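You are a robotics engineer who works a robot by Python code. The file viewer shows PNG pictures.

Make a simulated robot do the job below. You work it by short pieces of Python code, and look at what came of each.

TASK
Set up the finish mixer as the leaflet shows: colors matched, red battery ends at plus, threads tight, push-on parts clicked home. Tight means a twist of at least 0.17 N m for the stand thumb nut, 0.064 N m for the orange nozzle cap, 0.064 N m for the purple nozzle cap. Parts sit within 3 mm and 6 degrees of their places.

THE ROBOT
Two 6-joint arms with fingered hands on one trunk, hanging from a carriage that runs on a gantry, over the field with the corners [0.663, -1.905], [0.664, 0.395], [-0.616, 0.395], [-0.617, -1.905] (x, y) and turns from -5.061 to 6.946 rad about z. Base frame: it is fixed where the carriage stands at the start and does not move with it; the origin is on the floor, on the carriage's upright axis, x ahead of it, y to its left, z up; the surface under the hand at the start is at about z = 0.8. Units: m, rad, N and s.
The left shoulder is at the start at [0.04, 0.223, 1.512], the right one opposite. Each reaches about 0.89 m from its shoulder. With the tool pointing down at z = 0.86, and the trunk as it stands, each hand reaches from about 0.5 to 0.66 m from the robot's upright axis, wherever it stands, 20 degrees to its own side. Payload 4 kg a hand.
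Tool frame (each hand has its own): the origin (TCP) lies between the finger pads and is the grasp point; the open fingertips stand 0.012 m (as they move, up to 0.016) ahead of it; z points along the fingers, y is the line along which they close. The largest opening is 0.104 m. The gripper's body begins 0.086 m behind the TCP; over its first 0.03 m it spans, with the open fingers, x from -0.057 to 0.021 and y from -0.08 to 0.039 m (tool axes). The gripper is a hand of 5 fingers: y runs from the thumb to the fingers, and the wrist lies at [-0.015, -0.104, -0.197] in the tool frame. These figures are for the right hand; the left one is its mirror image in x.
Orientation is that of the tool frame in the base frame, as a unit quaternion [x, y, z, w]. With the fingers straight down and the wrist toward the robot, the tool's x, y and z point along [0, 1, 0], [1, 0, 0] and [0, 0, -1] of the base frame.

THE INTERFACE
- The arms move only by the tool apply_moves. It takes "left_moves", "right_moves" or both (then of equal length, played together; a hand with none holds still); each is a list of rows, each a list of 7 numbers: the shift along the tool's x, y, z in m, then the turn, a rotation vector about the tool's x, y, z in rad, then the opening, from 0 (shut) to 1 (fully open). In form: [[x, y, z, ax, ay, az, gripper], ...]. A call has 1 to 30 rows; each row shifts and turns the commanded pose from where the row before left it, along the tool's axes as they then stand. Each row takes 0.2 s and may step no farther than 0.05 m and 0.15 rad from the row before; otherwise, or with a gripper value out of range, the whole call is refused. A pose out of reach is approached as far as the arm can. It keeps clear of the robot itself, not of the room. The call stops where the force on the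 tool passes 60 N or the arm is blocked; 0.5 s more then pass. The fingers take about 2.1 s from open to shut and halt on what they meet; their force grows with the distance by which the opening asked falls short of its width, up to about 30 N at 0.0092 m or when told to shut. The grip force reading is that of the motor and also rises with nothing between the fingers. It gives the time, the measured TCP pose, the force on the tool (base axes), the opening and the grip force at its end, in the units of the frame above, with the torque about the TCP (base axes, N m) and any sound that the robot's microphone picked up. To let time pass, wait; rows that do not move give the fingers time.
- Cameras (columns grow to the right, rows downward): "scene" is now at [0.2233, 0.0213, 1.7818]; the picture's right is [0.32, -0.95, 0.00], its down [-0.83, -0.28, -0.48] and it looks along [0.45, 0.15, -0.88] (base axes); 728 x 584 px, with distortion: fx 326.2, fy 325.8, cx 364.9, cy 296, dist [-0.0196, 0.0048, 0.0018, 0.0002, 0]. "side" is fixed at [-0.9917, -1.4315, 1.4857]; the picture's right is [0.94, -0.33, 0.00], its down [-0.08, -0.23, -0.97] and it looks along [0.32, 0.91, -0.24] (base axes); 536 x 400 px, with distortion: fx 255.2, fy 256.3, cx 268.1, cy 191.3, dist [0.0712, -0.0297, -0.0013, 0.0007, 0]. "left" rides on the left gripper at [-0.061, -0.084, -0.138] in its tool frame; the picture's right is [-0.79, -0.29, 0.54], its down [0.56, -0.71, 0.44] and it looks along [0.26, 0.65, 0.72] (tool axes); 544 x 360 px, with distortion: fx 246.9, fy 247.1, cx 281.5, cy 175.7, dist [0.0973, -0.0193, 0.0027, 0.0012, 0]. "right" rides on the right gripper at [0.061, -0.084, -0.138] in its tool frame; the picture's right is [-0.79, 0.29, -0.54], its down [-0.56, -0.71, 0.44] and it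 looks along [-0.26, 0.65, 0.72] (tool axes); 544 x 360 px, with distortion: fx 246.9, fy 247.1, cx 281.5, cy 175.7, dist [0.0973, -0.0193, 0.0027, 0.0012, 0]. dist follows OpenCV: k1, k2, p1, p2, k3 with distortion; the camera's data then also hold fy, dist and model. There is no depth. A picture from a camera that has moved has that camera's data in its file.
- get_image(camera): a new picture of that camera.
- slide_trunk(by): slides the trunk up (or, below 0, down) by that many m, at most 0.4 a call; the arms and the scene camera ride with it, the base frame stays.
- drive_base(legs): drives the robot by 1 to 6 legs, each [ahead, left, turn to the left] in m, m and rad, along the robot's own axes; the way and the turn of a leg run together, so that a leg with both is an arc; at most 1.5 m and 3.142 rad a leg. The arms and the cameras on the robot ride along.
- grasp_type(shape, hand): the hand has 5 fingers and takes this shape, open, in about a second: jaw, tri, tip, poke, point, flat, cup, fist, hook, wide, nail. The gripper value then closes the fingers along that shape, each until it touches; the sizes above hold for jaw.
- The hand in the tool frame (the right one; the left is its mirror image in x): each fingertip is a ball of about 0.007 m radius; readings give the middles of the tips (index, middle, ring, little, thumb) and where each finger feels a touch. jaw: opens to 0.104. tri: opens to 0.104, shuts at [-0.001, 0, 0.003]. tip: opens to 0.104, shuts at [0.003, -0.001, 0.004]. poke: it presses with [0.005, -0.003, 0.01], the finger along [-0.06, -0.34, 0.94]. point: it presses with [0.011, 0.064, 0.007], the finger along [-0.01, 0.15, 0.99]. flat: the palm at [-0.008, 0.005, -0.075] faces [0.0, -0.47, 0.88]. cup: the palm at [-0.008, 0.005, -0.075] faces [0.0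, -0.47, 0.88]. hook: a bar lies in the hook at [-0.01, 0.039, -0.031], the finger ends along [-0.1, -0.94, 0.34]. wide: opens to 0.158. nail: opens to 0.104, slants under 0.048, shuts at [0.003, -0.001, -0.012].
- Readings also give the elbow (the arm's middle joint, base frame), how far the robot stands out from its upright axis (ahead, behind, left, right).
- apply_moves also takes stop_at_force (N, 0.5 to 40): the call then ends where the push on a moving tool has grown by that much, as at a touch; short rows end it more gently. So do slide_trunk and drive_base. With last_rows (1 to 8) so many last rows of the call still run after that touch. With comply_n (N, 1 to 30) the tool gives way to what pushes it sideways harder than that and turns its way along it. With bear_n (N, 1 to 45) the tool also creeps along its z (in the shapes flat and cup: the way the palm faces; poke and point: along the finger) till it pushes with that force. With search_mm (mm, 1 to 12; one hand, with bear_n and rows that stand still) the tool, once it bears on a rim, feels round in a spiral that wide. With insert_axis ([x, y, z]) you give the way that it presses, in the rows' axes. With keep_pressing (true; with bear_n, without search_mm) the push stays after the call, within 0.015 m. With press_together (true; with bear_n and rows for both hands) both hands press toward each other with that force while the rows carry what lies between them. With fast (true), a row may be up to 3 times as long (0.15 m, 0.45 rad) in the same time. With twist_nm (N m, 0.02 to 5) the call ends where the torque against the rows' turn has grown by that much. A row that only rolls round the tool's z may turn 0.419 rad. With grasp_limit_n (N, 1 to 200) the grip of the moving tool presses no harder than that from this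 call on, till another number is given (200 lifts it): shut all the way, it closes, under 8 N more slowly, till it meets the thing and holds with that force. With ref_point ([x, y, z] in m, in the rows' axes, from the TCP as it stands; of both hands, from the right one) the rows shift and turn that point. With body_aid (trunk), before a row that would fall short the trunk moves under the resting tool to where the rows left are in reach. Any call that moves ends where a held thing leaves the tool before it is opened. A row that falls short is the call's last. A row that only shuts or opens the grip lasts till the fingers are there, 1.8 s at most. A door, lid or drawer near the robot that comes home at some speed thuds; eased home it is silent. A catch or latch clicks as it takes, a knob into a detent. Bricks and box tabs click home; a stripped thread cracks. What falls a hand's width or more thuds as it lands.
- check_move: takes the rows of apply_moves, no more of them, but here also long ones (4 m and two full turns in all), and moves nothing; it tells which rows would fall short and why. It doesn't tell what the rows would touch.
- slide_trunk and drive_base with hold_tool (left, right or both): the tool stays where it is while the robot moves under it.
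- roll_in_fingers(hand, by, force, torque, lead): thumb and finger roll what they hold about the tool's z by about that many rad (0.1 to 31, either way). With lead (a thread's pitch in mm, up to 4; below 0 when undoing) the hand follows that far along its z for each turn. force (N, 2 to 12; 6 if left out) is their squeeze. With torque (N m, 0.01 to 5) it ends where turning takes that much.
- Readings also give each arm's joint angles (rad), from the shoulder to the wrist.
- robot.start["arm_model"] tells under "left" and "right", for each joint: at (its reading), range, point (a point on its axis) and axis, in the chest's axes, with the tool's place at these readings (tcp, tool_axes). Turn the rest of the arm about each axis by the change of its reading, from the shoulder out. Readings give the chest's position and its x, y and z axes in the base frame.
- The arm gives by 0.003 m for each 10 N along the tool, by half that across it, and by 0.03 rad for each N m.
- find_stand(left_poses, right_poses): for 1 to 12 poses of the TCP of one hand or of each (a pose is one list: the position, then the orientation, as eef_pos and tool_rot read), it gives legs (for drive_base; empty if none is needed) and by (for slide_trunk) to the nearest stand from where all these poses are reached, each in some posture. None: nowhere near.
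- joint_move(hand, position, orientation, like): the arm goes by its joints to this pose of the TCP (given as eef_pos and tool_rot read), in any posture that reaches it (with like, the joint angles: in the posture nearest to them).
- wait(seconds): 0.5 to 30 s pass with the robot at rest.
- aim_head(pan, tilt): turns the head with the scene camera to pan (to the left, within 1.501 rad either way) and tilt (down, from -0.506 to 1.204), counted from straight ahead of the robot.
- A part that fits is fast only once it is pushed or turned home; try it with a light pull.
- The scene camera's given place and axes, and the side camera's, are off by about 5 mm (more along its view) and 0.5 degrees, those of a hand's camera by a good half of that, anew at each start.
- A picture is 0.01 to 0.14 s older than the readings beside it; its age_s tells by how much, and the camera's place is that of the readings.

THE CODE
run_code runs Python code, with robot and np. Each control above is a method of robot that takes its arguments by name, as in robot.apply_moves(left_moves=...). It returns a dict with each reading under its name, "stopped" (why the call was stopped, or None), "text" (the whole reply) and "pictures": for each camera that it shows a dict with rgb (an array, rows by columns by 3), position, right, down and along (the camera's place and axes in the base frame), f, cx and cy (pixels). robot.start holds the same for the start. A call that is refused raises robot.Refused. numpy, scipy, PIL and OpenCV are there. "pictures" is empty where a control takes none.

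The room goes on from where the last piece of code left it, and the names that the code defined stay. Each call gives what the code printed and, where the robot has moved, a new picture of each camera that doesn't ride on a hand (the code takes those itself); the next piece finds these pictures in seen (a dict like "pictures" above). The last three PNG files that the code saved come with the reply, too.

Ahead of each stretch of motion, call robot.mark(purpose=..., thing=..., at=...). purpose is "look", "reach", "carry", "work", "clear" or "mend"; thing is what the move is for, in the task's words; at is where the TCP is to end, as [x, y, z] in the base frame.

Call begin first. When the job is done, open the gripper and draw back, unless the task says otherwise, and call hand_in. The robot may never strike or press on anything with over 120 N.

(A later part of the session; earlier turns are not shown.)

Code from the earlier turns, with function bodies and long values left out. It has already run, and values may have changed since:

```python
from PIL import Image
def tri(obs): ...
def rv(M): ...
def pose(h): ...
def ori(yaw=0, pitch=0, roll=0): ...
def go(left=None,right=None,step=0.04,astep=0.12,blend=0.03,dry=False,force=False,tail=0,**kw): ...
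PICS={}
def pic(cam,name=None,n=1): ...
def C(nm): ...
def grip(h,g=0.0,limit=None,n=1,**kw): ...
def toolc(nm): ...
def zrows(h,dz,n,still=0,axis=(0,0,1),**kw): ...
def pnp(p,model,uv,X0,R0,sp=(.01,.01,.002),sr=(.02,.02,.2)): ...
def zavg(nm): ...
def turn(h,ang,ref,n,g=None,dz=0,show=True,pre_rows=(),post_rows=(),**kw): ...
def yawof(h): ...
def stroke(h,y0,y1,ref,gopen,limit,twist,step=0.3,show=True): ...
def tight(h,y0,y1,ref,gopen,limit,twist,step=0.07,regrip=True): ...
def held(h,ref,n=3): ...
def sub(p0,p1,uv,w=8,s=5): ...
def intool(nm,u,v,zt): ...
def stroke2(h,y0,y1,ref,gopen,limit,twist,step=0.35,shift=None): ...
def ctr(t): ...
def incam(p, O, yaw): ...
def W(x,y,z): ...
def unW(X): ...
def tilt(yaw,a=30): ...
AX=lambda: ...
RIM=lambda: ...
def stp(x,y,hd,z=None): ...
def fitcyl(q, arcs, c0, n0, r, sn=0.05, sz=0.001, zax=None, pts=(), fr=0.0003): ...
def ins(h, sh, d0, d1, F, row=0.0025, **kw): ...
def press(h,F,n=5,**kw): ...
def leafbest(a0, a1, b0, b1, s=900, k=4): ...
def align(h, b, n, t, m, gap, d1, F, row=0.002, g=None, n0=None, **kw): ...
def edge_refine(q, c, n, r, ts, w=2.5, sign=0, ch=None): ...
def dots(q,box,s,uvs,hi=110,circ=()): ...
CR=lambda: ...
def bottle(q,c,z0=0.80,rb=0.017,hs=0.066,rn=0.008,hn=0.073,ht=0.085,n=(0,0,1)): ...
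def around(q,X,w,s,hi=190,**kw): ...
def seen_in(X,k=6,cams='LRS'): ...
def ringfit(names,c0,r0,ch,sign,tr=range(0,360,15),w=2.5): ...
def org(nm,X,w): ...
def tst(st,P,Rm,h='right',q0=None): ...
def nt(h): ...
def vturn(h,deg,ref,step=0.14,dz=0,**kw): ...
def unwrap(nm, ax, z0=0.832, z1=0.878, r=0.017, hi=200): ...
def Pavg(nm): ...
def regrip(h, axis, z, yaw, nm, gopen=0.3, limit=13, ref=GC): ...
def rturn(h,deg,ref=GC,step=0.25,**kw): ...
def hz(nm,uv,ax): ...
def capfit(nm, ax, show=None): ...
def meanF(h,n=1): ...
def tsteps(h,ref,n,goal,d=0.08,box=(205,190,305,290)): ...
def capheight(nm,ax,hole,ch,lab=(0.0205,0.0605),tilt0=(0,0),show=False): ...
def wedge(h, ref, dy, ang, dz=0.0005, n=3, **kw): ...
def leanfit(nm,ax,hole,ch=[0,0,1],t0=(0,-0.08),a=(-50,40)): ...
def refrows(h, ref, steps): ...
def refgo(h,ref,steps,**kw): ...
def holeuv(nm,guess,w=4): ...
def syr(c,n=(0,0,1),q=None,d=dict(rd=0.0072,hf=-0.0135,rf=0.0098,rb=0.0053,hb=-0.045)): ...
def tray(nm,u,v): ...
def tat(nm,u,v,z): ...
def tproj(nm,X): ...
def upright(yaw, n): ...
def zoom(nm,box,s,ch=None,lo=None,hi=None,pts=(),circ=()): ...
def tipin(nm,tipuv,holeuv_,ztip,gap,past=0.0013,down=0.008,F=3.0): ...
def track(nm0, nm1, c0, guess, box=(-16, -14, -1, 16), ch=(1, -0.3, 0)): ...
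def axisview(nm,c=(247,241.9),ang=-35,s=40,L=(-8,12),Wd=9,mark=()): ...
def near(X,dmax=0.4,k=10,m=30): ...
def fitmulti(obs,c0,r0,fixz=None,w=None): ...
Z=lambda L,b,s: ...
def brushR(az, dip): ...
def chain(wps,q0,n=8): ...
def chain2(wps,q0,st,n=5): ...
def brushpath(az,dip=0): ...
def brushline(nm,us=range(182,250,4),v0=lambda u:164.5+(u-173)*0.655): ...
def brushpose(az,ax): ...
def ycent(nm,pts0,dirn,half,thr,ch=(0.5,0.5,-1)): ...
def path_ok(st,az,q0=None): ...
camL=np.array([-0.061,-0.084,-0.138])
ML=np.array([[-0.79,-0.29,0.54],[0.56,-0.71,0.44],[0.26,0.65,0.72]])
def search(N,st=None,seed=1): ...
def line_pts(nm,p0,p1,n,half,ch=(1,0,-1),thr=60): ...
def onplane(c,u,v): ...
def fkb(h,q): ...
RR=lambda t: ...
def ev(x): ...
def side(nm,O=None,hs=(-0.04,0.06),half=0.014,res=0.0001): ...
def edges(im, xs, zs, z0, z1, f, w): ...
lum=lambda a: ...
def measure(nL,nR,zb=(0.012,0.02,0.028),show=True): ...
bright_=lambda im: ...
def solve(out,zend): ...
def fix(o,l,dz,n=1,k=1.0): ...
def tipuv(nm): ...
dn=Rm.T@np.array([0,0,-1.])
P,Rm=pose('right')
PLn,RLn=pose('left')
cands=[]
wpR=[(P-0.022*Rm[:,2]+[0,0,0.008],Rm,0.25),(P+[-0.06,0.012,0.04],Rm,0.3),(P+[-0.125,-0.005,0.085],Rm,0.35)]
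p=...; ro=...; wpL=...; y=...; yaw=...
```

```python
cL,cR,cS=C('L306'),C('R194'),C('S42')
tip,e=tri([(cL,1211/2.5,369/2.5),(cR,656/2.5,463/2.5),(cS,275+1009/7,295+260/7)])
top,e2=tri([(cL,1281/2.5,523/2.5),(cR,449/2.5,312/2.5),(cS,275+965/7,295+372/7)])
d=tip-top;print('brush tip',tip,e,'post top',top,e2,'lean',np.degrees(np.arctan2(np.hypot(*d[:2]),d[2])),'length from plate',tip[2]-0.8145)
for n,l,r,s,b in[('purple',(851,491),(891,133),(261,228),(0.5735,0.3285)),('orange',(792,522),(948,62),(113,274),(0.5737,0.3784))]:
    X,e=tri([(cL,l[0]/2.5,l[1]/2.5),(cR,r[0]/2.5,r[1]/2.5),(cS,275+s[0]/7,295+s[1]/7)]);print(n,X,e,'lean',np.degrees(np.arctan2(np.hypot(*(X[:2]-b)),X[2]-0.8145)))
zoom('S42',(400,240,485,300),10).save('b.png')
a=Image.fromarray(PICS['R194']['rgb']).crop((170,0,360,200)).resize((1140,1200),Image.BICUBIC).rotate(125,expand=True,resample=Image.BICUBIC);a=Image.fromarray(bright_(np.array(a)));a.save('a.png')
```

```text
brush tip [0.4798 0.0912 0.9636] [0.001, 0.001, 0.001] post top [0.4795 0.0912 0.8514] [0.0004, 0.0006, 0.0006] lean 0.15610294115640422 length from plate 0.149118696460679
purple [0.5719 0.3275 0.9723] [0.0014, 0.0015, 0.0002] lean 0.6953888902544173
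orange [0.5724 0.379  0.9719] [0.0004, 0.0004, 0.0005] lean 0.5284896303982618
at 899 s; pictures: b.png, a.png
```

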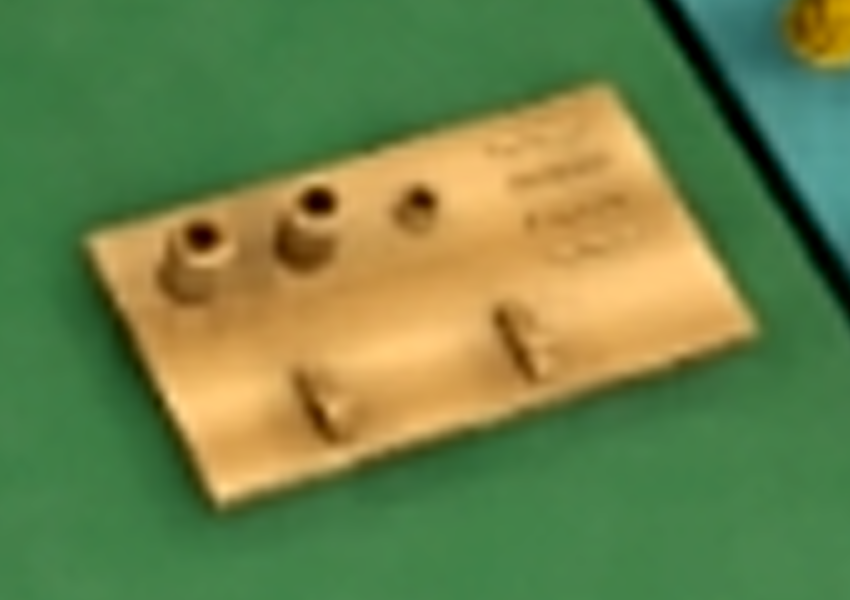

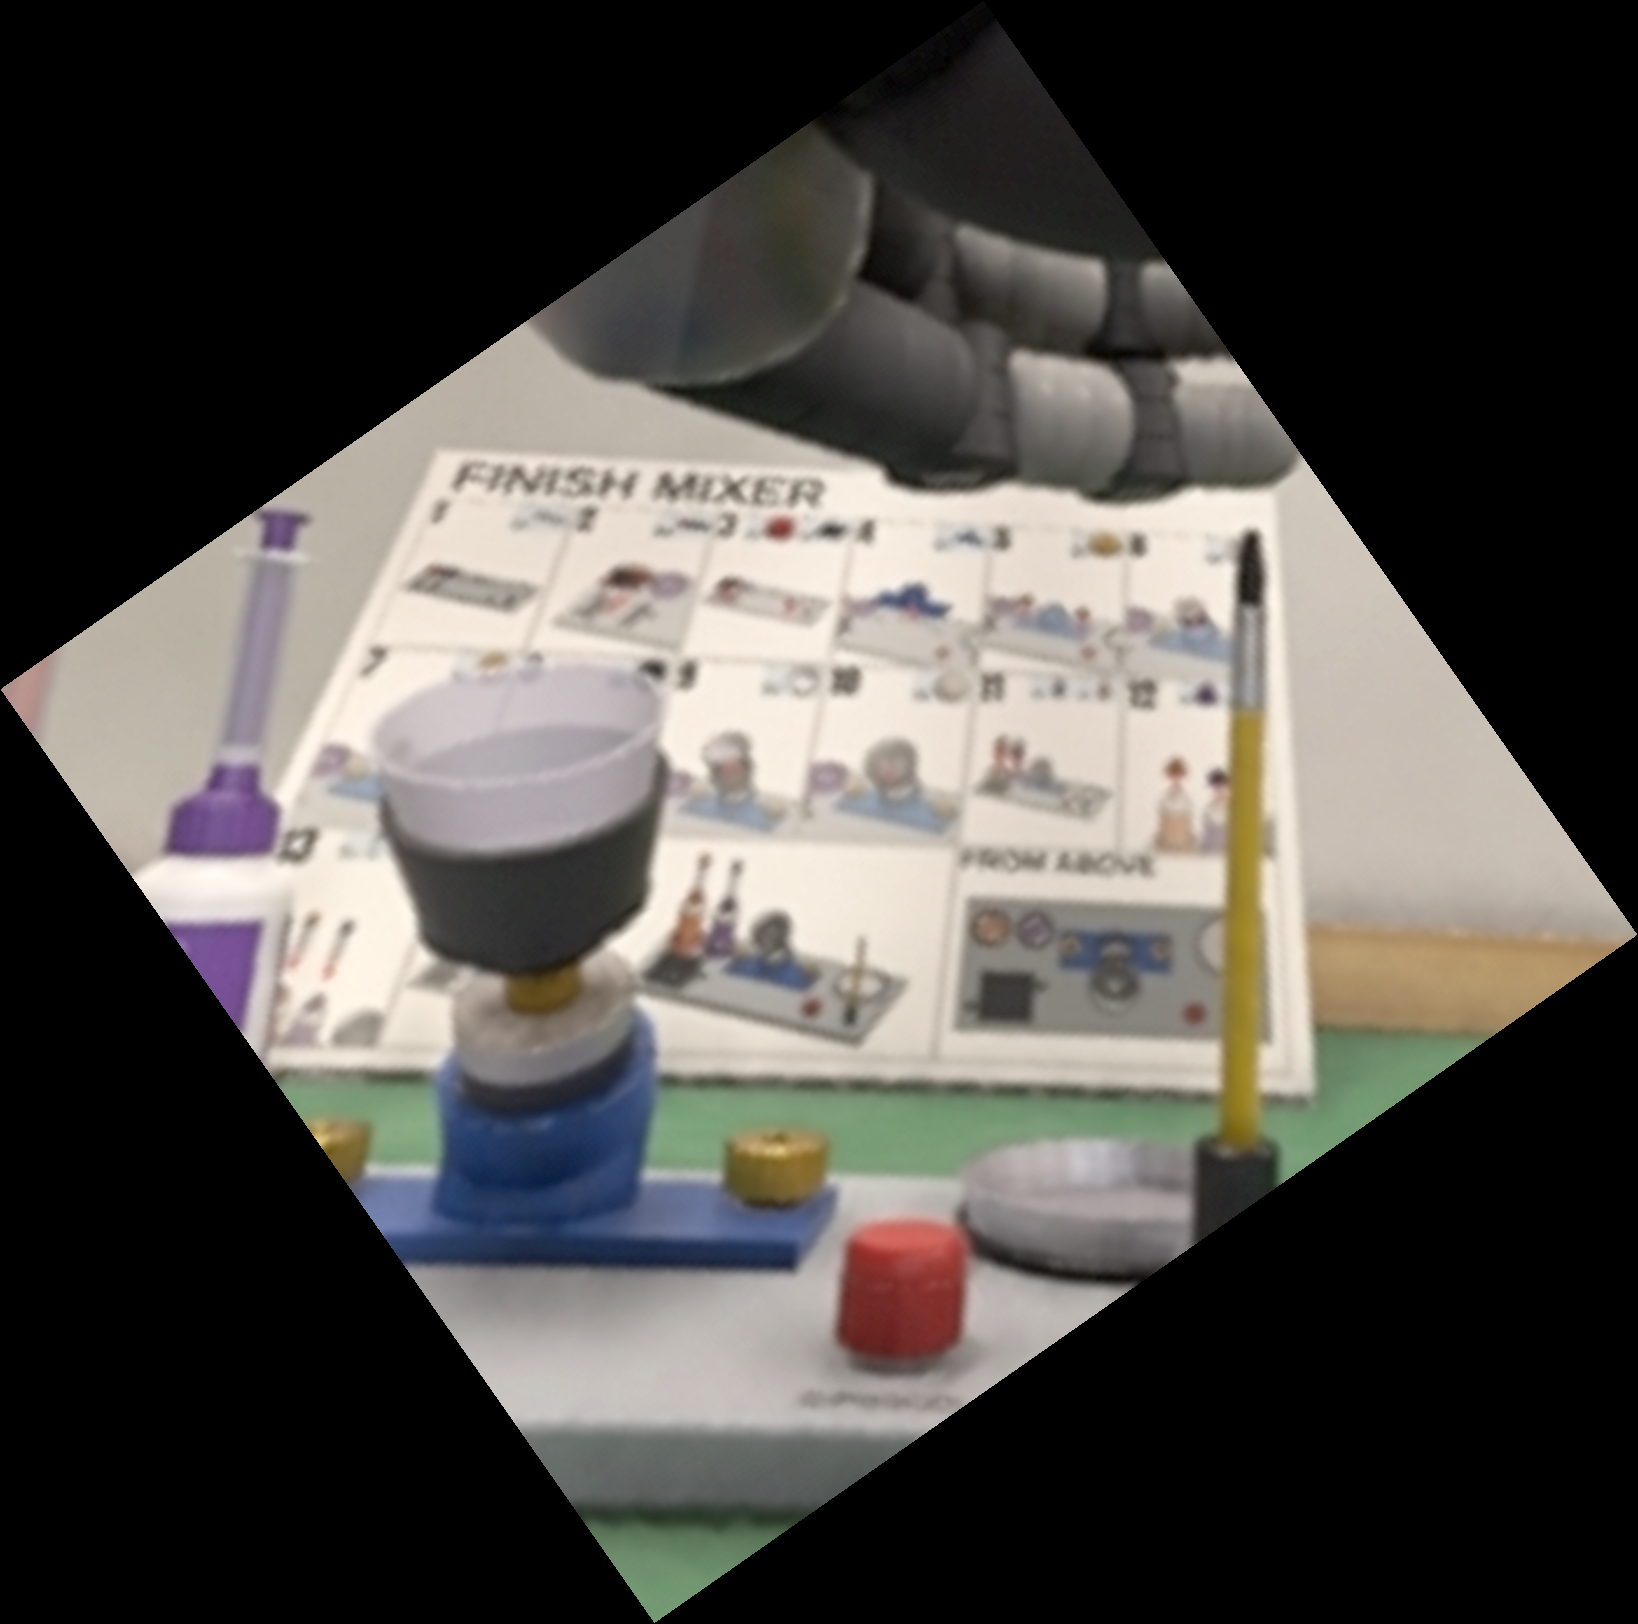

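Request:
hand_in()

```text
Handed in.
```

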